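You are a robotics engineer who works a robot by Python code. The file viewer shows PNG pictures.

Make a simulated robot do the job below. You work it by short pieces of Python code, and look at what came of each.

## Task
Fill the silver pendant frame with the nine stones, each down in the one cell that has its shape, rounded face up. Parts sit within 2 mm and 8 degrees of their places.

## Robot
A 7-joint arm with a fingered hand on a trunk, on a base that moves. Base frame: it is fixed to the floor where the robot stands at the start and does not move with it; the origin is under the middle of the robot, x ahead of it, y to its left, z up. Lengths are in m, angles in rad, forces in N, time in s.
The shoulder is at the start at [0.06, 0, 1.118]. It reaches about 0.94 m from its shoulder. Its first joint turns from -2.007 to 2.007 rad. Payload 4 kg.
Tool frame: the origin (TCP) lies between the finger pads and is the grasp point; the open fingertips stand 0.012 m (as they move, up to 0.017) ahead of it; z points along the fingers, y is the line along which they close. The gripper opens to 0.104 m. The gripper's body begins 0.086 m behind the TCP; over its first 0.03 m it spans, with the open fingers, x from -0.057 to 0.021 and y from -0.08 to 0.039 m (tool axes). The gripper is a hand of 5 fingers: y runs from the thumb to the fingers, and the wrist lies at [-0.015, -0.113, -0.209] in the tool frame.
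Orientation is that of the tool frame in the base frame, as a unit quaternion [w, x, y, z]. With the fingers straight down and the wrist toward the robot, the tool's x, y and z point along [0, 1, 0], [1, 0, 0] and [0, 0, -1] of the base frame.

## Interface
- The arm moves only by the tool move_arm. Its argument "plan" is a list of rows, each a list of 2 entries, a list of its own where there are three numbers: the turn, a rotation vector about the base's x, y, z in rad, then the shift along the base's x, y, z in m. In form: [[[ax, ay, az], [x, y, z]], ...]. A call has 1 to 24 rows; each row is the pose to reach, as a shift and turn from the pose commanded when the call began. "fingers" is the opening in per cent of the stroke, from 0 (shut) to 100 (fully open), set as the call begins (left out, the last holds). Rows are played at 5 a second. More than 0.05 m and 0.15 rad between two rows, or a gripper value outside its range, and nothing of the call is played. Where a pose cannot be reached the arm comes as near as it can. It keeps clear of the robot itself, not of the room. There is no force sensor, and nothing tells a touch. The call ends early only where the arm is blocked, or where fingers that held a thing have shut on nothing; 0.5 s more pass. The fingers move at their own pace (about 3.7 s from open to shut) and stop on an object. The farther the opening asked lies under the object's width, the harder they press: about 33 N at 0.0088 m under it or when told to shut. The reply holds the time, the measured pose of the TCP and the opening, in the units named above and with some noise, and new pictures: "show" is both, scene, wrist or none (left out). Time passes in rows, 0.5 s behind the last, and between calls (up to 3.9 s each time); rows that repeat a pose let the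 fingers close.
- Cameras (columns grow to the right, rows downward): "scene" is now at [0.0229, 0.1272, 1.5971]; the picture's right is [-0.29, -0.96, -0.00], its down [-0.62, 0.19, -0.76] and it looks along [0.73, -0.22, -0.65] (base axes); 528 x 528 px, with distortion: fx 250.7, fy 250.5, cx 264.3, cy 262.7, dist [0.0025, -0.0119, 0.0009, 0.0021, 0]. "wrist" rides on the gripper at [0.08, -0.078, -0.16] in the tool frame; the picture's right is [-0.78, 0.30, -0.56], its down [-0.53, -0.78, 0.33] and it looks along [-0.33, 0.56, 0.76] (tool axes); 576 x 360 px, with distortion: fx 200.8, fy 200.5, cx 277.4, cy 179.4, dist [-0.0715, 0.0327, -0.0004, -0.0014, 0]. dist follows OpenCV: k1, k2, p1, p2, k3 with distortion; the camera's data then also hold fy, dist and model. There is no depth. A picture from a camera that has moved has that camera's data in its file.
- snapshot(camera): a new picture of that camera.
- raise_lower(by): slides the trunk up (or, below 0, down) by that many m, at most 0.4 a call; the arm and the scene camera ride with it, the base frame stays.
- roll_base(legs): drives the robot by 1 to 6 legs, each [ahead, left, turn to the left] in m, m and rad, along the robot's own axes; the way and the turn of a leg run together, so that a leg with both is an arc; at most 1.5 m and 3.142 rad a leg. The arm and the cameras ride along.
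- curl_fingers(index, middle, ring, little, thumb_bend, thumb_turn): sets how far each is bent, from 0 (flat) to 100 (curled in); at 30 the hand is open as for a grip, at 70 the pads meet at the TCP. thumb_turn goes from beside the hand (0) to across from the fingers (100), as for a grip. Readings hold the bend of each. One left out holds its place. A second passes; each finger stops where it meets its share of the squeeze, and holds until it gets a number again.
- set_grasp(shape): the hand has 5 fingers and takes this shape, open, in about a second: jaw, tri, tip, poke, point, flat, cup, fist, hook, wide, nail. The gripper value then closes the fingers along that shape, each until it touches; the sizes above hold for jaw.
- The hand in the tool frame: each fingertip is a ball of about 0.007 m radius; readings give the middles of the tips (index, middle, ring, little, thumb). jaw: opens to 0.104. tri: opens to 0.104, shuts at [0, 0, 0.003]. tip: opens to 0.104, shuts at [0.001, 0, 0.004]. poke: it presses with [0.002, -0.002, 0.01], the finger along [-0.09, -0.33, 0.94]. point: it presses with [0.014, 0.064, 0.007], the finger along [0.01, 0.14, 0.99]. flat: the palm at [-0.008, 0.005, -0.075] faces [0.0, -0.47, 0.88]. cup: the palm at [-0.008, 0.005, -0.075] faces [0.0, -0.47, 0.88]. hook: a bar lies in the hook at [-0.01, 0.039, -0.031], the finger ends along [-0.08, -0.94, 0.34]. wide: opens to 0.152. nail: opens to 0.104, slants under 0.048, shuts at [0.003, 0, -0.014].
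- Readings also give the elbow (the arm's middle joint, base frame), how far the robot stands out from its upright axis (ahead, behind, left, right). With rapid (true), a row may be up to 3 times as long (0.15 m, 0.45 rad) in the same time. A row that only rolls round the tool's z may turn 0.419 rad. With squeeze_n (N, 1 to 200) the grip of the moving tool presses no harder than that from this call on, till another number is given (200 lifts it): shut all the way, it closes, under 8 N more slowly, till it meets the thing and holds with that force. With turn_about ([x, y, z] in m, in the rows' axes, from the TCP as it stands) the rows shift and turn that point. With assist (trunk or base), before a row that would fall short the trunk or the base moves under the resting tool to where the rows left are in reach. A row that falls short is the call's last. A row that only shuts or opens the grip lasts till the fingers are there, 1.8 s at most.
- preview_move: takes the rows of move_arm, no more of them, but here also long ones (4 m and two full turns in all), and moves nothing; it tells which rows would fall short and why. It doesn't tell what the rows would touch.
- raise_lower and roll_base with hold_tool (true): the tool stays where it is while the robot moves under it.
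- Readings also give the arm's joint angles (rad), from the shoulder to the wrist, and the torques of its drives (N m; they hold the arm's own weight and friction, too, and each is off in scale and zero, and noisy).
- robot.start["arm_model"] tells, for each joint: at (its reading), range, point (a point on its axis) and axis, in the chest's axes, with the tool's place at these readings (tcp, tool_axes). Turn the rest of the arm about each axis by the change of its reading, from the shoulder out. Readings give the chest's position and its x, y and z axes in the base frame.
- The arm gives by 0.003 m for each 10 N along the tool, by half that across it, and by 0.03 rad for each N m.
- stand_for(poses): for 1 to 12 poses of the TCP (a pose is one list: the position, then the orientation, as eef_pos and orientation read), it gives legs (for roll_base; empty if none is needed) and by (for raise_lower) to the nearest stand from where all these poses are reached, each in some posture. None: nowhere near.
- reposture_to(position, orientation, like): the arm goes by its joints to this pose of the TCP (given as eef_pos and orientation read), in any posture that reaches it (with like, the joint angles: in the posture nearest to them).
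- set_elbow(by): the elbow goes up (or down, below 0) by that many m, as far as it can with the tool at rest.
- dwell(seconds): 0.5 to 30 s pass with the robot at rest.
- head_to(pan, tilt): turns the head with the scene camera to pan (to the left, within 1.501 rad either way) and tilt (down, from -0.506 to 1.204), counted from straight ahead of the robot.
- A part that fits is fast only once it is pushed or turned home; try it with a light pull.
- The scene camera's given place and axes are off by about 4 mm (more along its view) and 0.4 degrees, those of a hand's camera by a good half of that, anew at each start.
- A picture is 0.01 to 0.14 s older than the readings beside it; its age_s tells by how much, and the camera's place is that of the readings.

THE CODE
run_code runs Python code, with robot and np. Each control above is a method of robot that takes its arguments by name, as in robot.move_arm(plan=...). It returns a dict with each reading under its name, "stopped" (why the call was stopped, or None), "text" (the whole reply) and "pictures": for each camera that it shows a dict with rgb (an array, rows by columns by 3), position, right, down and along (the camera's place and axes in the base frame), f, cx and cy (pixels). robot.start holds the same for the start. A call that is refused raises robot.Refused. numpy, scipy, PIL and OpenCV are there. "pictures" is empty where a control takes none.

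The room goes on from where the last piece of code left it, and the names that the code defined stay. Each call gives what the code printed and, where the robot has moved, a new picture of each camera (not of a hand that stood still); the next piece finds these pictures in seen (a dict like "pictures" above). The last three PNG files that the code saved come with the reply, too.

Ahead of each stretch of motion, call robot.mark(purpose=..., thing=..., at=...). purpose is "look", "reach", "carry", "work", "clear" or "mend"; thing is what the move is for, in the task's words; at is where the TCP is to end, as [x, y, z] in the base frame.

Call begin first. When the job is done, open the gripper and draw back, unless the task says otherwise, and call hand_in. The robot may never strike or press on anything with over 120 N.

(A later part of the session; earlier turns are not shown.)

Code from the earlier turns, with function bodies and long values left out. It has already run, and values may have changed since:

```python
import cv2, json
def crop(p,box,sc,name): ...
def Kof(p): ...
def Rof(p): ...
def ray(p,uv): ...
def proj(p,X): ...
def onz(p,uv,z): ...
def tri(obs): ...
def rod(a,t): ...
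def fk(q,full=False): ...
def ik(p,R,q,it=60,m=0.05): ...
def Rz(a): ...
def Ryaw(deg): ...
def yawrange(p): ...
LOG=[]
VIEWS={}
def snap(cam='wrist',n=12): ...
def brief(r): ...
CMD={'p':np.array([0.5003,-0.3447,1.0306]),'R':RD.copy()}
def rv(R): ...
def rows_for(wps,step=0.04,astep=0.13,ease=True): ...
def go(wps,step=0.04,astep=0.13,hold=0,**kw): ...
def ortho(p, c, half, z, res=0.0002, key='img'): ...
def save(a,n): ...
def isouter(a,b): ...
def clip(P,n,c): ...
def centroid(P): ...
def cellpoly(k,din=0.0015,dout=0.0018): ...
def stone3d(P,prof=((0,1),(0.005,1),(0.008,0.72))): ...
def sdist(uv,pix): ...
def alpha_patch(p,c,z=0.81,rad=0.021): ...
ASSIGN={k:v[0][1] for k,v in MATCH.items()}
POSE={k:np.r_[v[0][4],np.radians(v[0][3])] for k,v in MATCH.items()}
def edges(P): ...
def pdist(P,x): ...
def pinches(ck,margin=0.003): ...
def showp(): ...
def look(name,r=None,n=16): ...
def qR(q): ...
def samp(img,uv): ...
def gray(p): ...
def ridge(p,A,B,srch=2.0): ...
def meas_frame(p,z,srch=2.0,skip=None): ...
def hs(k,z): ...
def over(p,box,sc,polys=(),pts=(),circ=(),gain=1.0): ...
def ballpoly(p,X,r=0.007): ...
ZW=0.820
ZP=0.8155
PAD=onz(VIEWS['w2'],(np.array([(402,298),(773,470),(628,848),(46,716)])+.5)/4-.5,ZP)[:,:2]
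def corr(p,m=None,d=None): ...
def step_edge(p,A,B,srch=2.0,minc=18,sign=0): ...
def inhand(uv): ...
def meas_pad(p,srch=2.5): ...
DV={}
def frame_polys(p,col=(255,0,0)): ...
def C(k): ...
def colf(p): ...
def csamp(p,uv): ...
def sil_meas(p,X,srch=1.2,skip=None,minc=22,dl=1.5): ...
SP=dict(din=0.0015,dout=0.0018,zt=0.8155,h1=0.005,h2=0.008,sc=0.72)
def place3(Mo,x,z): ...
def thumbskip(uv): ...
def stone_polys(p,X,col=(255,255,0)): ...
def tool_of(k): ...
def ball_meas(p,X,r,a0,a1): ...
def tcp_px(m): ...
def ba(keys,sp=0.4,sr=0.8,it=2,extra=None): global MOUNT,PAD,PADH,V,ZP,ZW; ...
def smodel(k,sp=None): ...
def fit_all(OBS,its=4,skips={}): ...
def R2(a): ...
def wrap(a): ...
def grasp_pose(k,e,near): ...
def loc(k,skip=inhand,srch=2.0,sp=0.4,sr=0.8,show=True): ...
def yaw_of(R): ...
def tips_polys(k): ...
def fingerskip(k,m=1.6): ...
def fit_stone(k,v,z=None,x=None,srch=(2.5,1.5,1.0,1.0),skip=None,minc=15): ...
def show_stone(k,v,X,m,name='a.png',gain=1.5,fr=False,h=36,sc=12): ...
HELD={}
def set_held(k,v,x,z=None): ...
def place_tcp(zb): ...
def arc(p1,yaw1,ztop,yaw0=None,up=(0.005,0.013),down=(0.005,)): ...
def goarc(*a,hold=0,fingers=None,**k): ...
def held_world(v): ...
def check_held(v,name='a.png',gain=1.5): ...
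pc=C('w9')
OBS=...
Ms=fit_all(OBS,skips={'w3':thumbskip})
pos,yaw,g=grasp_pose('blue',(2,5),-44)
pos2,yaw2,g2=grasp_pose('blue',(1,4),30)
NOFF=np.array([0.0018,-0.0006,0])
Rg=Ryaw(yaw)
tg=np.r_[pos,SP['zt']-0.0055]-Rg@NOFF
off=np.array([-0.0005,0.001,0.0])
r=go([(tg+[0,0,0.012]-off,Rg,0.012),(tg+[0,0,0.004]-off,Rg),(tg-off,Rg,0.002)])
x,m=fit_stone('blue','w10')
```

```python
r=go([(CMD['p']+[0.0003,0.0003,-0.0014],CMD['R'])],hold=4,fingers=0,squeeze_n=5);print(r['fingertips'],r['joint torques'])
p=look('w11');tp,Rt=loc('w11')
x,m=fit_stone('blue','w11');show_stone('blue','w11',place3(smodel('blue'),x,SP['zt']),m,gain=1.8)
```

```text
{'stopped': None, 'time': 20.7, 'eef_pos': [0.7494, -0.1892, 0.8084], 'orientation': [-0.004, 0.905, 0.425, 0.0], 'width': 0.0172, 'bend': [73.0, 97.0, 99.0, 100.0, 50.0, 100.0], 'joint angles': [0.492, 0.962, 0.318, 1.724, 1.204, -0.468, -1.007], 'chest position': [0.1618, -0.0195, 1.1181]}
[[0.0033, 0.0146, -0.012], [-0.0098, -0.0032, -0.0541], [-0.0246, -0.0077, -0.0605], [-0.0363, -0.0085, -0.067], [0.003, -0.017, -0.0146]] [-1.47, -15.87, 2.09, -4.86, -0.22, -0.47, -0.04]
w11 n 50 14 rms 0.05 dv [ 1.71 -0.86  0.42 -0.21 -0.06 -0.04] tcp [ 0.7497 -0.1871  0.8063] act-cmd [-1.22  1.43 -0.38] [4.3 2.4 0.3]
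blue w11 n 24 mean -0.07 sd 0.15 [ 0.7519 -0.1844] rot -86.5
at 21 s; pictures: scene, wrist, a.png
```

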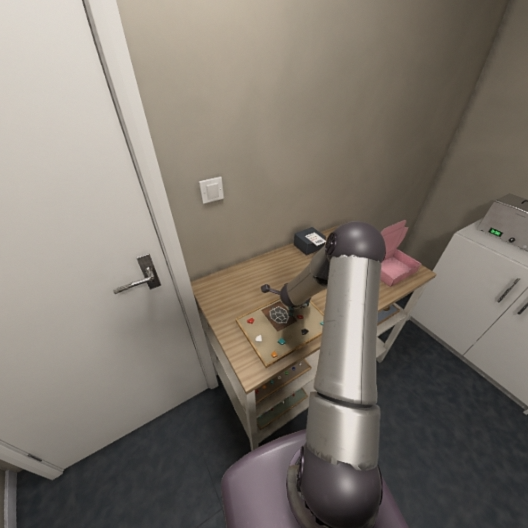

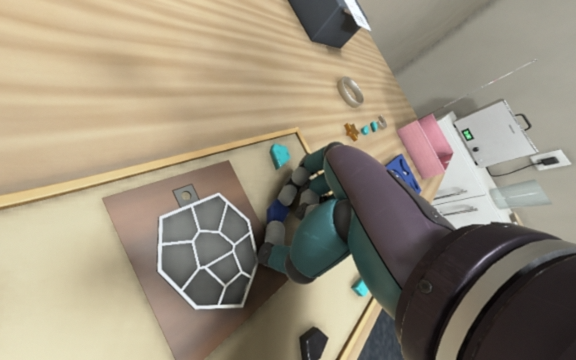

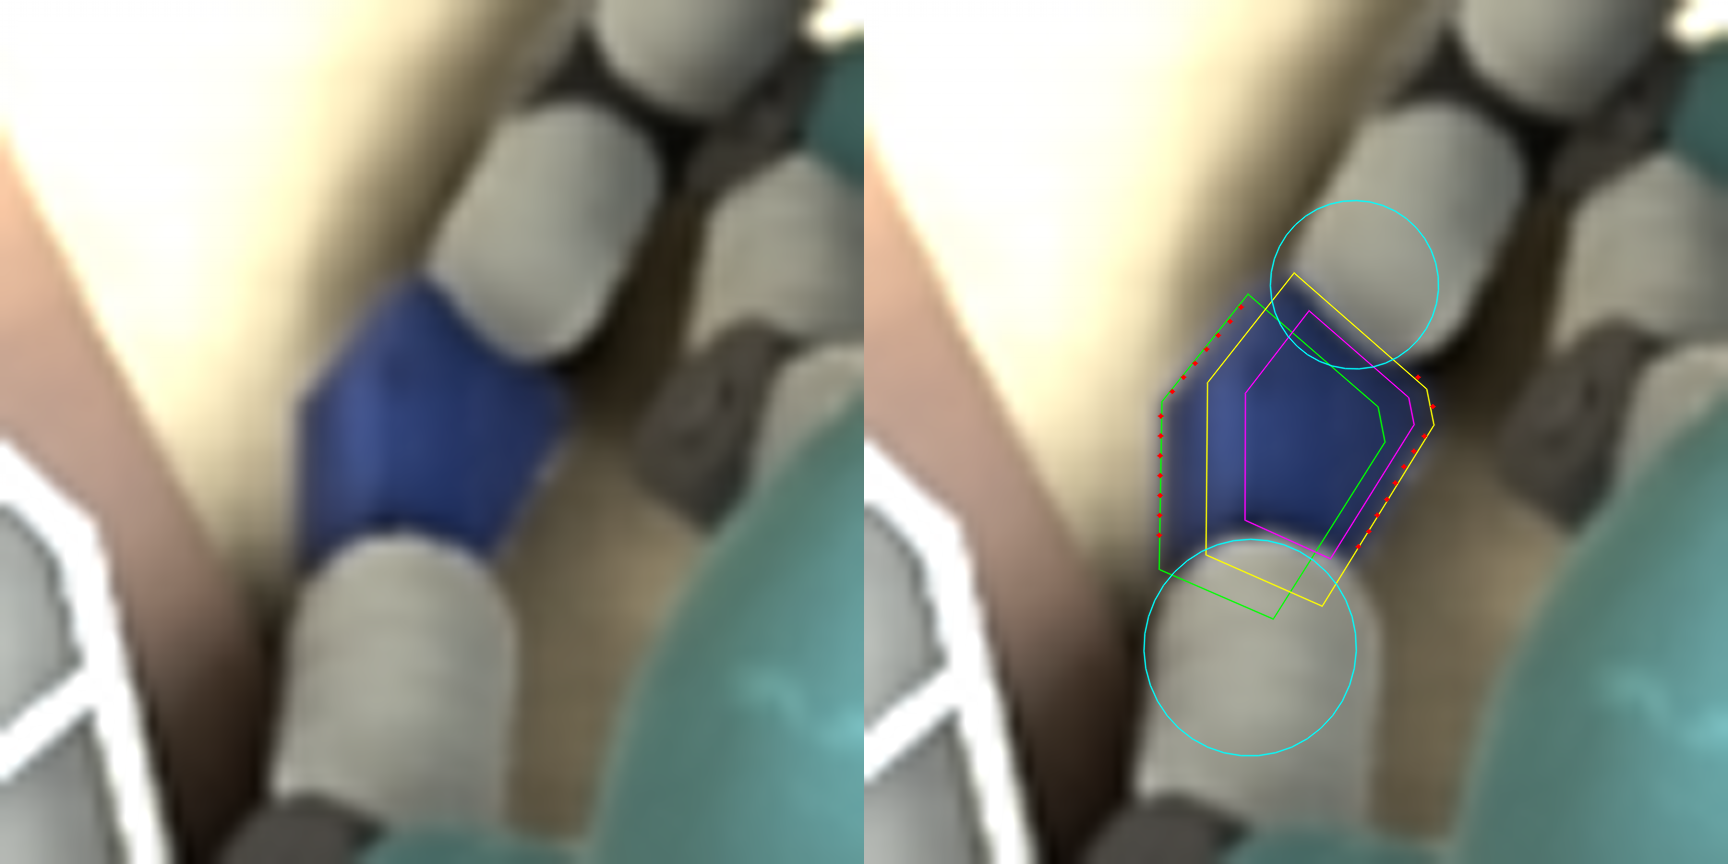

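```python
set_held('blue','w11',x)
pt,Rp=place_tcp(ZW+0.003)
robot.mark(purpose='carry',thing='blue stone',at=(pt-[0,0,0.005]).tolist())
r=go([(CMD['p']+[0,0,0.004],CMD['R']),(CMD['p']+[0,0,0.018],CMD['R'],0.007)]);print(r['fingertips'],r['joint torques'])
p=look('w12');tp,Rt=loc('w12');check_held('w12',gain=1.7)
```

```text
held at [ 3.5136 -0.0487 -7.2748]
{'stopped': None, 'time': 21.9, 'eef_pos': [0.7497, -0.1889, 0.8245], 'orientation': [-0.003, 0.905, 0.425, 0.0], 'width': 0.0166, 'bend': [73.0, 100.0, 100.0, 100.0, 50.0, 100.0], 'joint angles': [0.487, 0.915, 0.311, 1.735, 1.279, -0.452, -1.073], 'chest position': [0.1621, -0.0196, 1.1181]}
[[0.0033, 0.0146, -0.012], [-0.0089, -0.0032, -0.0562], [-0.0252, -0.0061, -0.0637], [-0.0357, -0.0059, -0.0686], [0.003, -0.017, -0.0146]] [-1.09, -16.39, 1.95, -5.07, -0.23, -0.43, -0.05]
w12 n 55 16 rms 0.06 dv [ 0.14 -0.04 -0.77  0.1   0.12  0.89] tcp [ 0.7506 -0.1875  0.8239] act-cmd [-0.35  1.07 -0.77] [ 3.3  3.6 -0.3]
blue w12 n 24 mean -0.09 sd 0.16 [ 0.7528 -0.1834] rot -88.2
pred err mm [ 38.57 -73.43] deg -86.5 | seen err [ 38.57 -72.04] deg -88.2 | bottom over wall 11.9
at 22 s; pictures: scene, wrist, a.png
```

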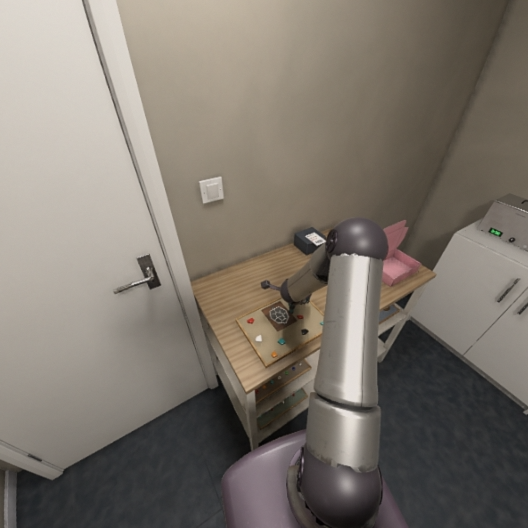

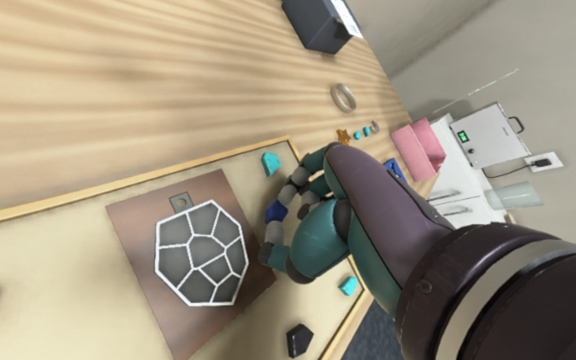

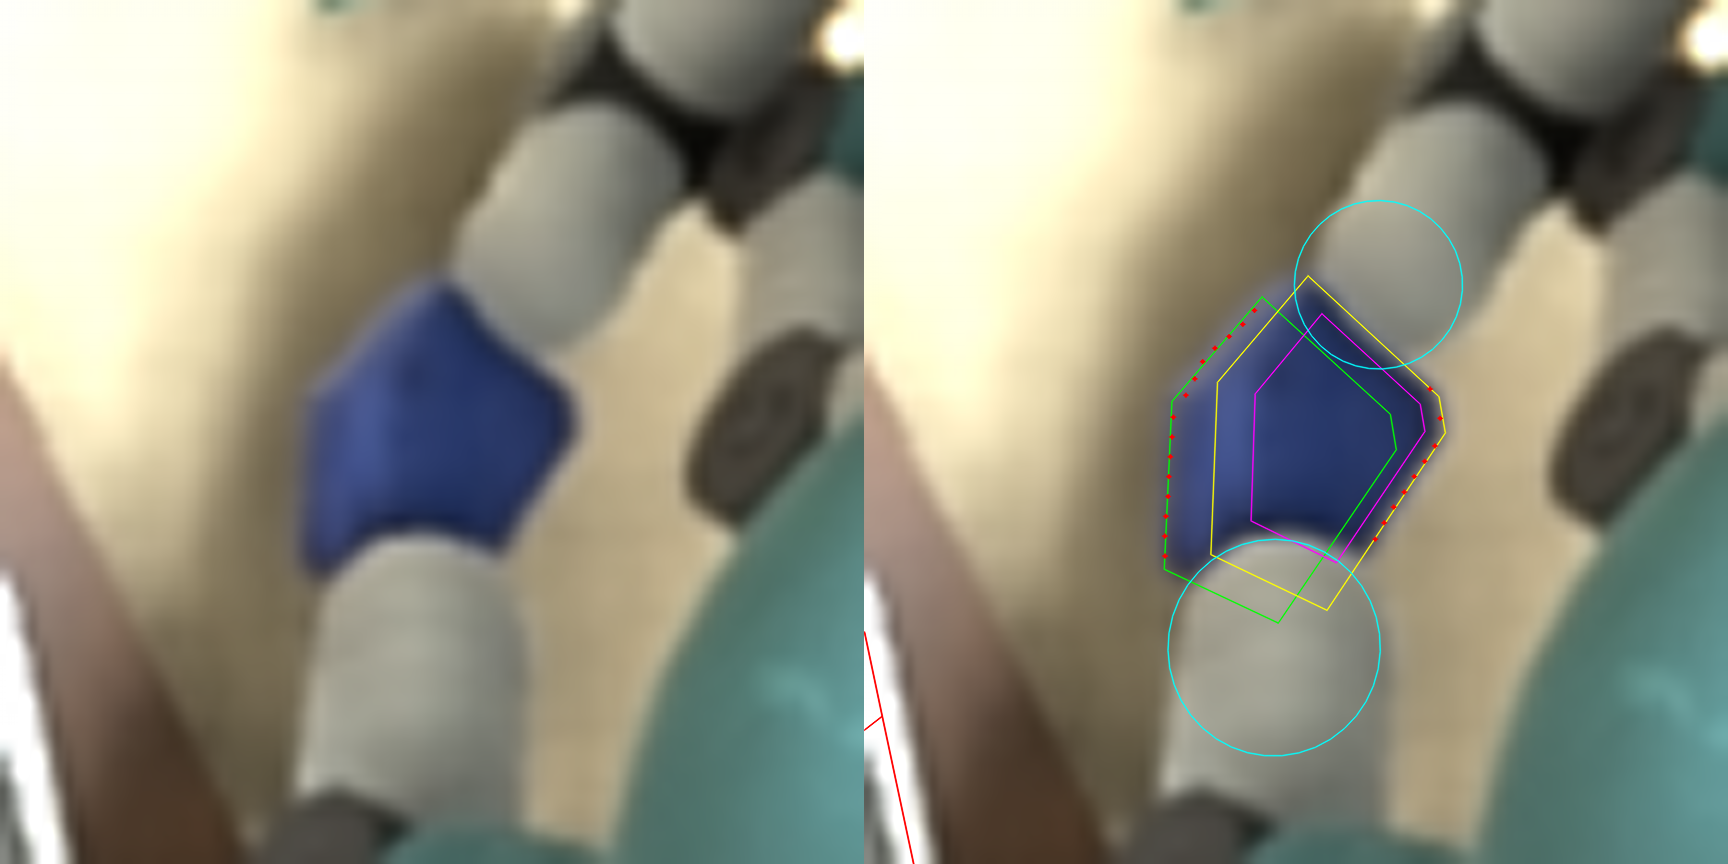

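```python
def cmp(keys,k=None,X=None,box=(252,185,302,245),sc=12,gain=1.7,name='a.png'):
    ims=[]
    for v in keys:
        pc=C(v);p_,R_=held_world(v);X=smodel(HELD['k'])@R_.T+p_
        ims.append(np.vstack([over(pc,box,sc,gain=gain),over(pc,box,sc,stone_polys(pc,X)[:2]+tips_polys(v),gain=gain)]))
    save(np.hstack(ims),name)
cmp(['w11','w12'])
```

```text
at 22 s; pictures: a.png
```

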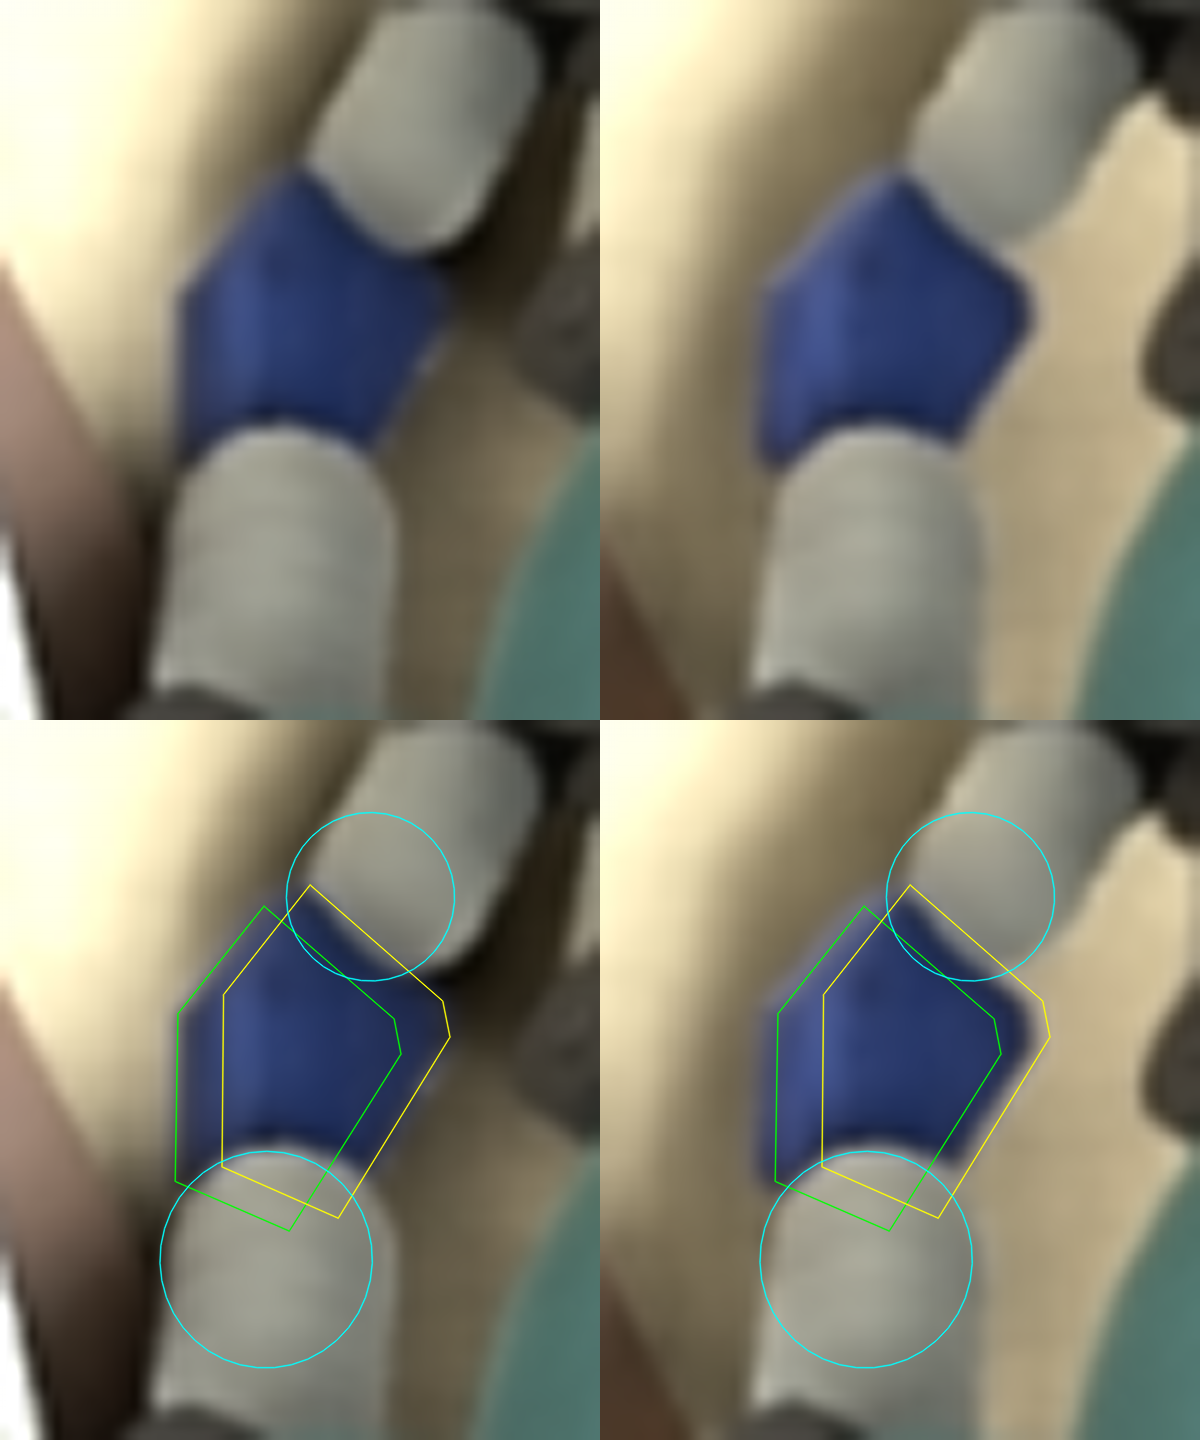

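```python
p_,R_=held_world('w12');x,m=fit_stone('blue','w12',z=p_[2]-0.0017,x=np.r_[p_[:2],np.radians(-88)]);set_held('blue','w12',x,p_[2]-0.0017)
pt,Rp=place_tcp(ZW+0.003);print(pt,yaw_of(Rp))
r=goarc(pt-[0,0.001,-0.0005],yaw_of(Rp),0.826,up=(),down=(0.003,));print(r['fingertips'],r['joint torques'])
p=look('w13');tp,Rt=loc('w13');check_held('w13');cmp(['w12','w13'],name='b.png')
```

```text
blue w12 n 23 mean 0.03 sd 0.16 [ 0.753  -0.1846] rot -88.7
held at [ 3.7879  0.0071 -5.575 ]
[ 0.7171 -0.1138  0.8167] 49.03294707115165
{'stopped': None, 'time': 25.1, 'eef_pos': [0.7161, -0.1157, 0.8166], 'orientation': [0.0, 0.349, 0.937, 0.001], 'width': 0.0166, 'bend': [73.0, 100.0, 100.0, 100.0, 50.0, 100.0], 'joint angles': [0.876, 1.079, 0.642, 1.628, 0.202, 0.435, -1.604], 'chest position': [0.1619, -0.02, 1.1184]}
[[0.0033, 0.0146, -0.012], [-0.0089, -0.0032, -0.0562], [-0.0252, -0.0061, -0.0637], [-0.0357, -0.0059, -0.0686], [0.003, -0.017, -0.0146]] [-1.92, -15.51, 4.77, -4.49, 0.29, -0.1, -0.02]
w13 n 0 6 rms 0.03 dv [ 0.65 -0.12  0.18 -0.05 -0.19  0.01] tcp [ 0.7161 -0.1138  0.817 ] act-cmd [-1.    0.99 -0.18] [1.3 0.5 2.8]
blue w13 n 25 mean 0.46 sd 0.48 [ 0.7116 -0.1111] rot -0.5
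pred err mm [-1.01 -0.02] deg 0.2 | seen err [-2.65  0.25] deg -0.5 | bottom over wall 3.3
at 25 s; pictures: scene, wrist, a.png, b.png
```

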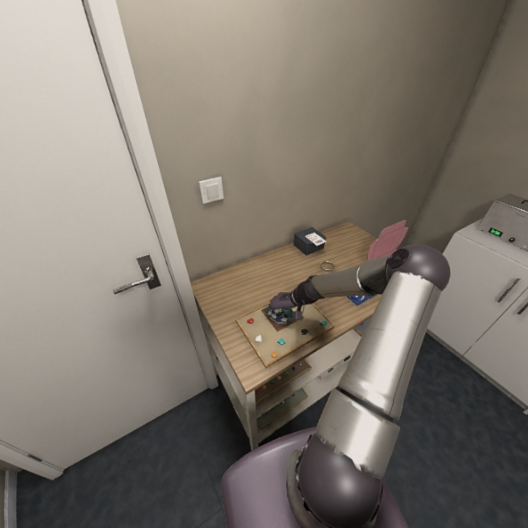

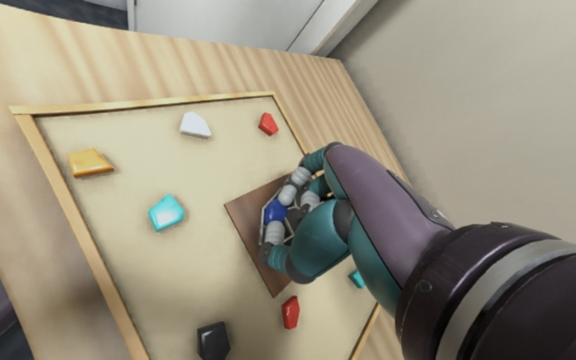

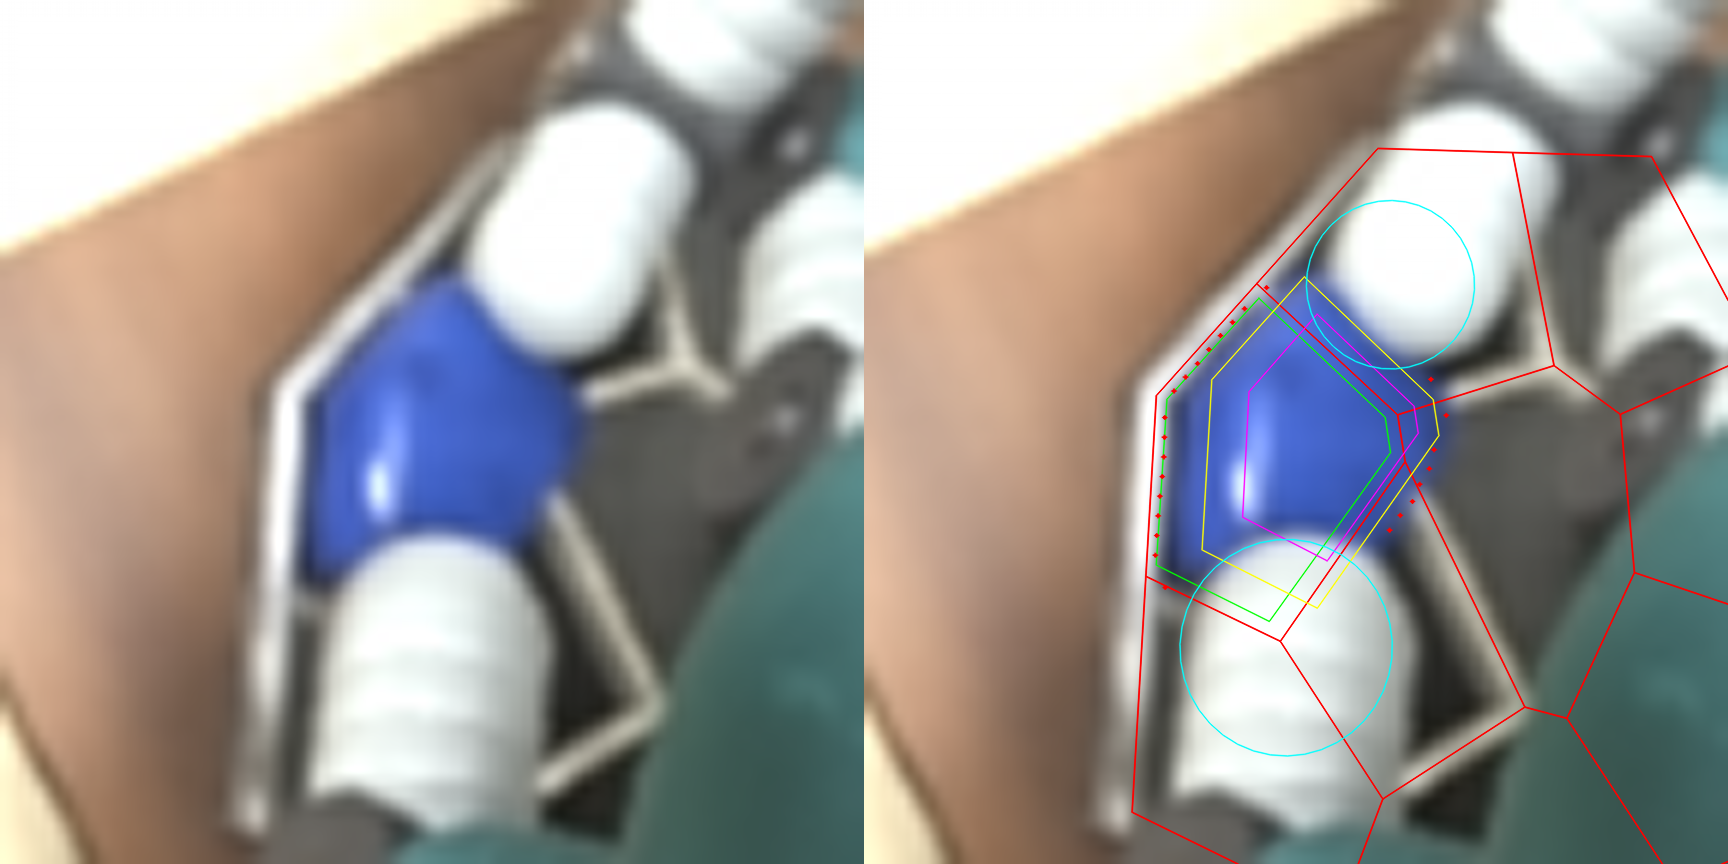

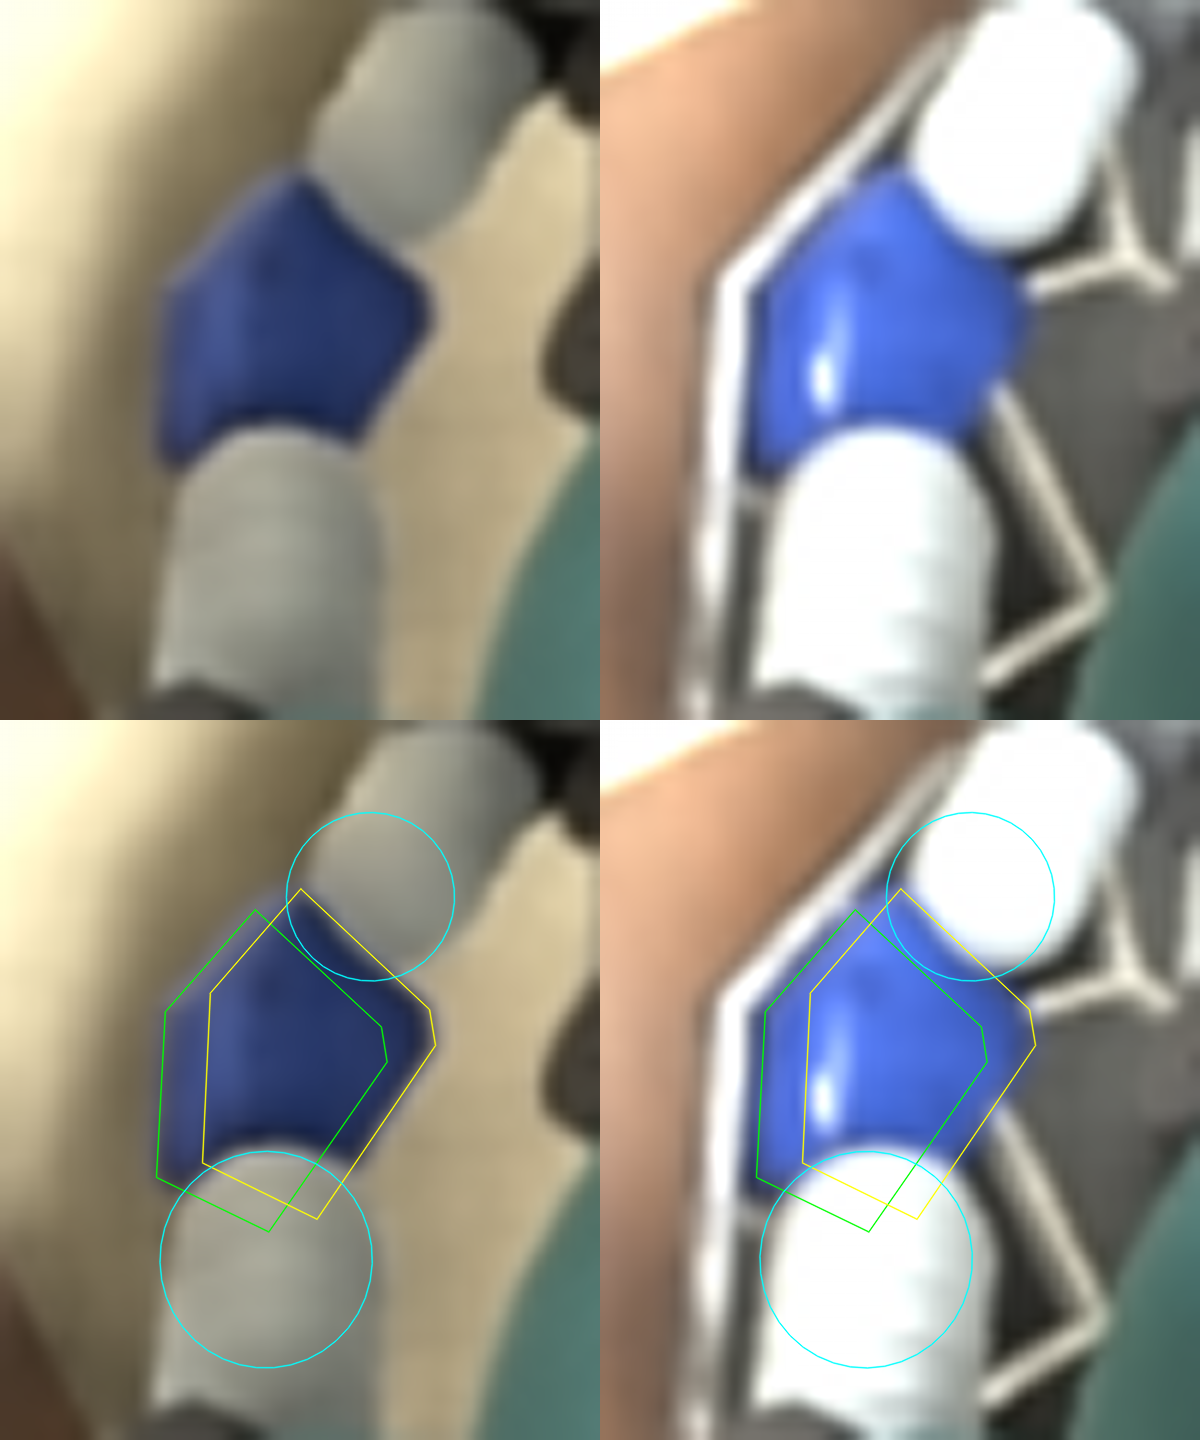

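```python
BODY=np.array([(297,205),(303,190),(292,172),(300,155),(325,135),(576,135),(576,360),(380,360),(340,280),(295,290),(256,268),(256,243),(286,240),(295,222)],np.float32)
PLACED=[]
def fingerskip(k,m=1.6):
    p=C(k);tp,Rt=tool_of(k);ft=np.array(p['r']['fingertips']);nail=p['r']['shape']=='nail' and ft[0][2]<-0.005
    a=np.vstack([ballpoly(p,tp+Rt@ft[0],.0068),ballpoly(p,tp+Rt@(ft[0]+([0,0.016,-0.014] if nail else [0.002,0.014,-0.018])),.0075)])
    b=np.vstack([ballpoly(p,tp+Rt@ft[4],.008),ballpoly(p,tp+Rt@(ft[4]+([0,-0.018,-0.008] if nail else [0,-0.012,-0.022])),.008)])
    def sk(uv):
        uv=np.array(uv,float).reshape(-1,2);return bool((sdist(a,uv)<m).any() or (sdist(b,uv)<m).any() or any(cv2.pointPolygonTest(BODY,(float(u),float(v)),False)>=0 for u,v in uv))
    return sk
def fullskip(k,held=True,m=1.3):
    DV.setdefault(k,np.zeros(6));f=fingerskip(k,m);p=C(k);hs=[]
    if held: p_,R_=held_world(k);hs.append(proj(p,smodel(HELD['k'])@R_.T+p_))
    for q in PLACED: hs.append(proj(p,place3(smodel(q),np.r_[centroid(cellpoly(ASSIGN[q])),0],ZW-0.003)[len(cellpoly(ASSIGN[q])):]))
    return lambda uv:f(uv) or any((sdist(h,np.array(uv).reshape(-1,2))<m).any() for h in hs)
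tp,Rt=loc('w13',fullskip('w13'))
pc=C('w13');F,Pd=VIEWS['w13']['meas']
save(over(pc,(215,165,325,305),9,frame_polys(pc)+[(proj(pc,np.c_[PAD,[ZP]*4]),(0,255,255))],[(q[3],(0,0,255)) for q in F]+[(q[2],(0,255,0)) for q in Pd]),'a.png')
for k in('black','red2','red1','tq1','white','orange'):
    print(POSE[k]);x,m=fit_stone(k,'w13',srch=(4,3,2,1.5,1,1))
    if k in('tq1','white','orange'):POSE[k]=x
check_held('w13','b.png',1.1)
```

```text
w13 n 6 6 rms 0.10 dv [ 0.29 -0.38  1.37 -0.09 -0.23  0.04] tcp [ 0.7157 -0.1141  0.8182] act-cmd [-1.36  0.72  1.02] [1.3 0.5 2.8]
[ 0.641  -0.1853  1.5276]
black w13 n 54 mean 0.13 sd 0.17 [ 0.6405 -0.1861] rot 87.9
[ 0.7063 -0.1957 -1.019 ]
red2 w13 n 48 mean 0.27 sd 0.13 [ 0.7065 -0.1971] rot -58.4
[ 0.7437 -0.0115  2.3151]
red1 w13 n 38 mean 0.09 sd 0.08 [ 0.7442 -0.0104] rot 133.1
[ 0.6306 -0.0903  1.9548]
tq1 w13 n 65 mean -0.33 sd 0.33 [ 0.6272 -0.0915] rot 111.8
[ 0.6644 -0.0162  1.1694]
white w13 n 53 mean -0.68 sd 0.56 [ 0.6606 -0.0163] rot 64.3
[ 0.59   -0.0506 -1.6232]
orange w13 n 62 mean 0.15 sd 0.49 [ 0.5896 -0.0504] rot -91.7
blue w13 n 26 mean 0.50 sd 0.47 [ 0.7112 -0.1115] rot -0.0
pred err mm [-1.36 -0.29] deg 0.2 | seen err [-3.07 -0.14] deg -0.0 | bottom over wall 4.5
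at 25 s; pictures: a.png, b.png
```

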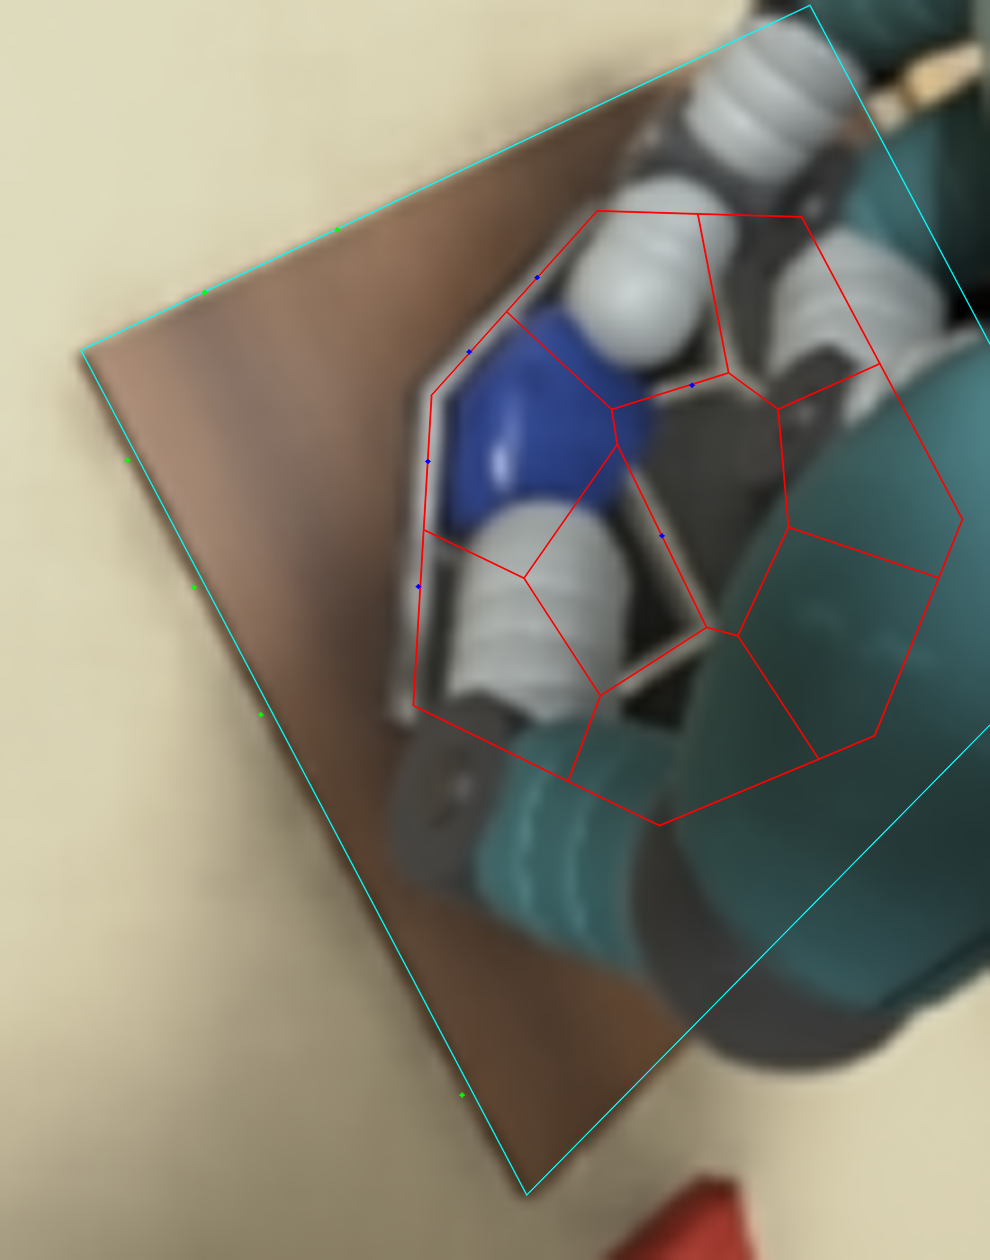

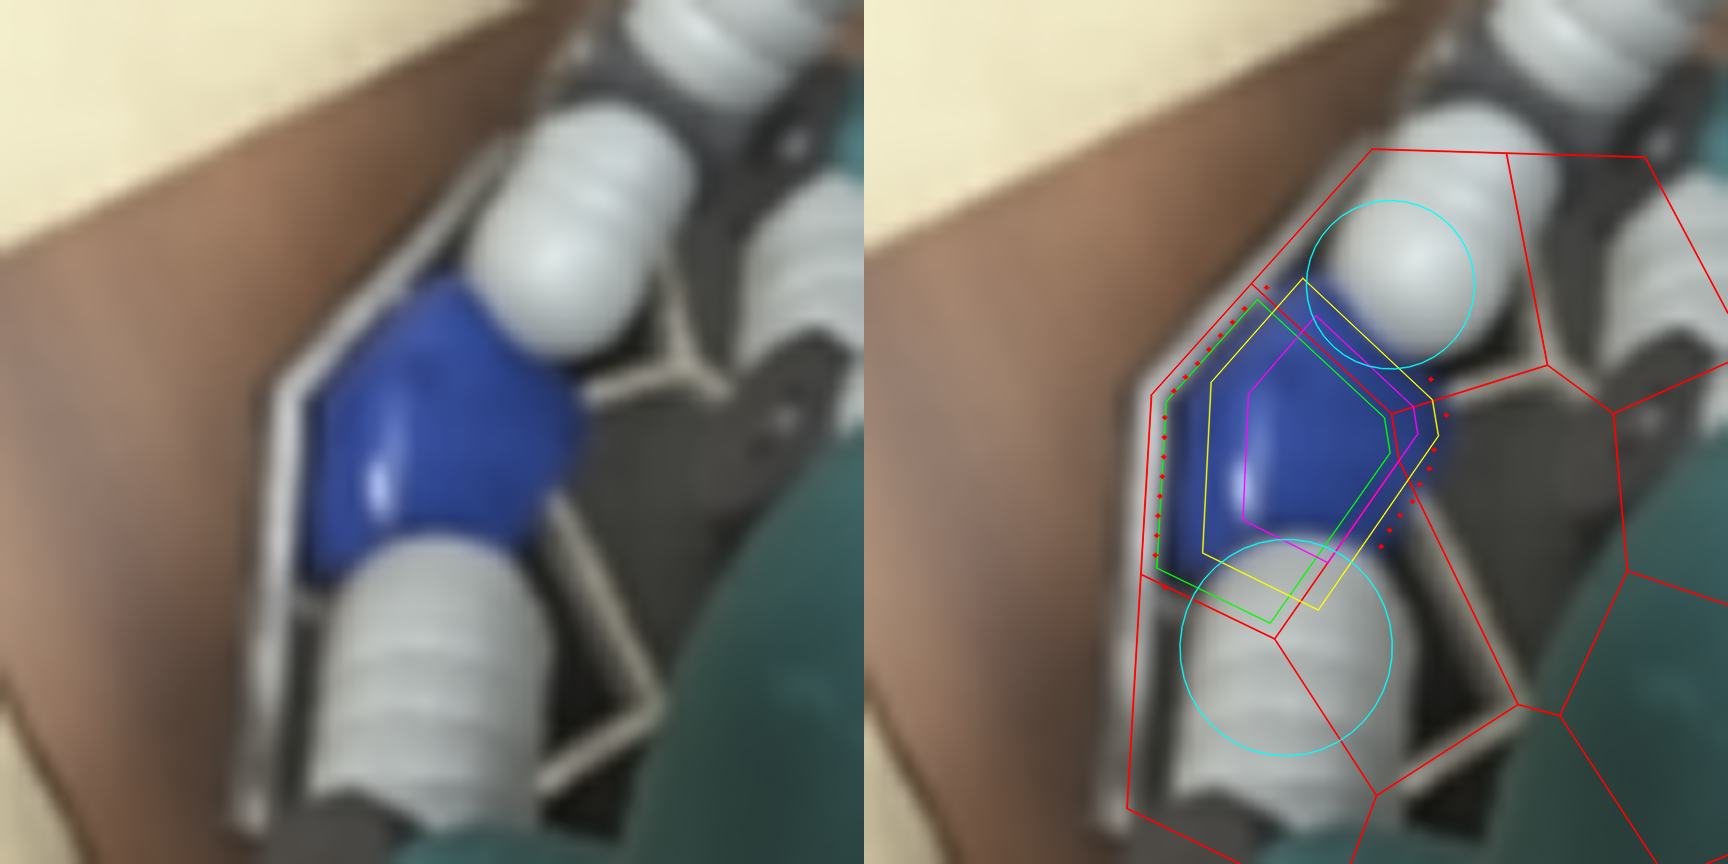

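```python
ang=np.arctan2(*(PAD[1]-PAD[2]+PAD[0]-PAD[3])[::-1]);print(np.degrees(ang),PAD,PAD.mean(0))
TC=PAD.mean(0);TU=np.array([np.cos(ang),np.sin(ang)]);TV=np.array([-TU[1],TU[0]])
def ortho2(p,u0,u1,v0,v1,z,res):
    U,W=np.meshgrid(np.arange(u1,u0,-res),np.arange(v1,v0,-res),indexing='ij');X=TC+U.reshape(-1,1)*TU+W.reshape(-1,1)*TV
    uv=proj(p,np.c_[X,np.full(len(X),z)]).astype(np.float32).reshape(*U.shape,2);return cv2.remap(p['img'],uv[...,0],uv[...,1],cv2.INTER_CUBIC)
t=[ortho2(C(k),-0.18,0.09,-0.18,0.18,SP['zt']+0.004,0.0004) for k in('w2','w4','w8','w13')]
save(np.vstack([np.hstack(t[:2]),np.hstack(t[2:])]),'a.png')
```

```text
14.699395371274282 [[ 0.7836 -0.0632]
 [ 0.8062 -0.1504]
 [ 0.6949 -0.1798]
 [ 0.6718 -0.0923]] [ 0.7391 -0.1214]
at 25 s; pictures: a.png
```

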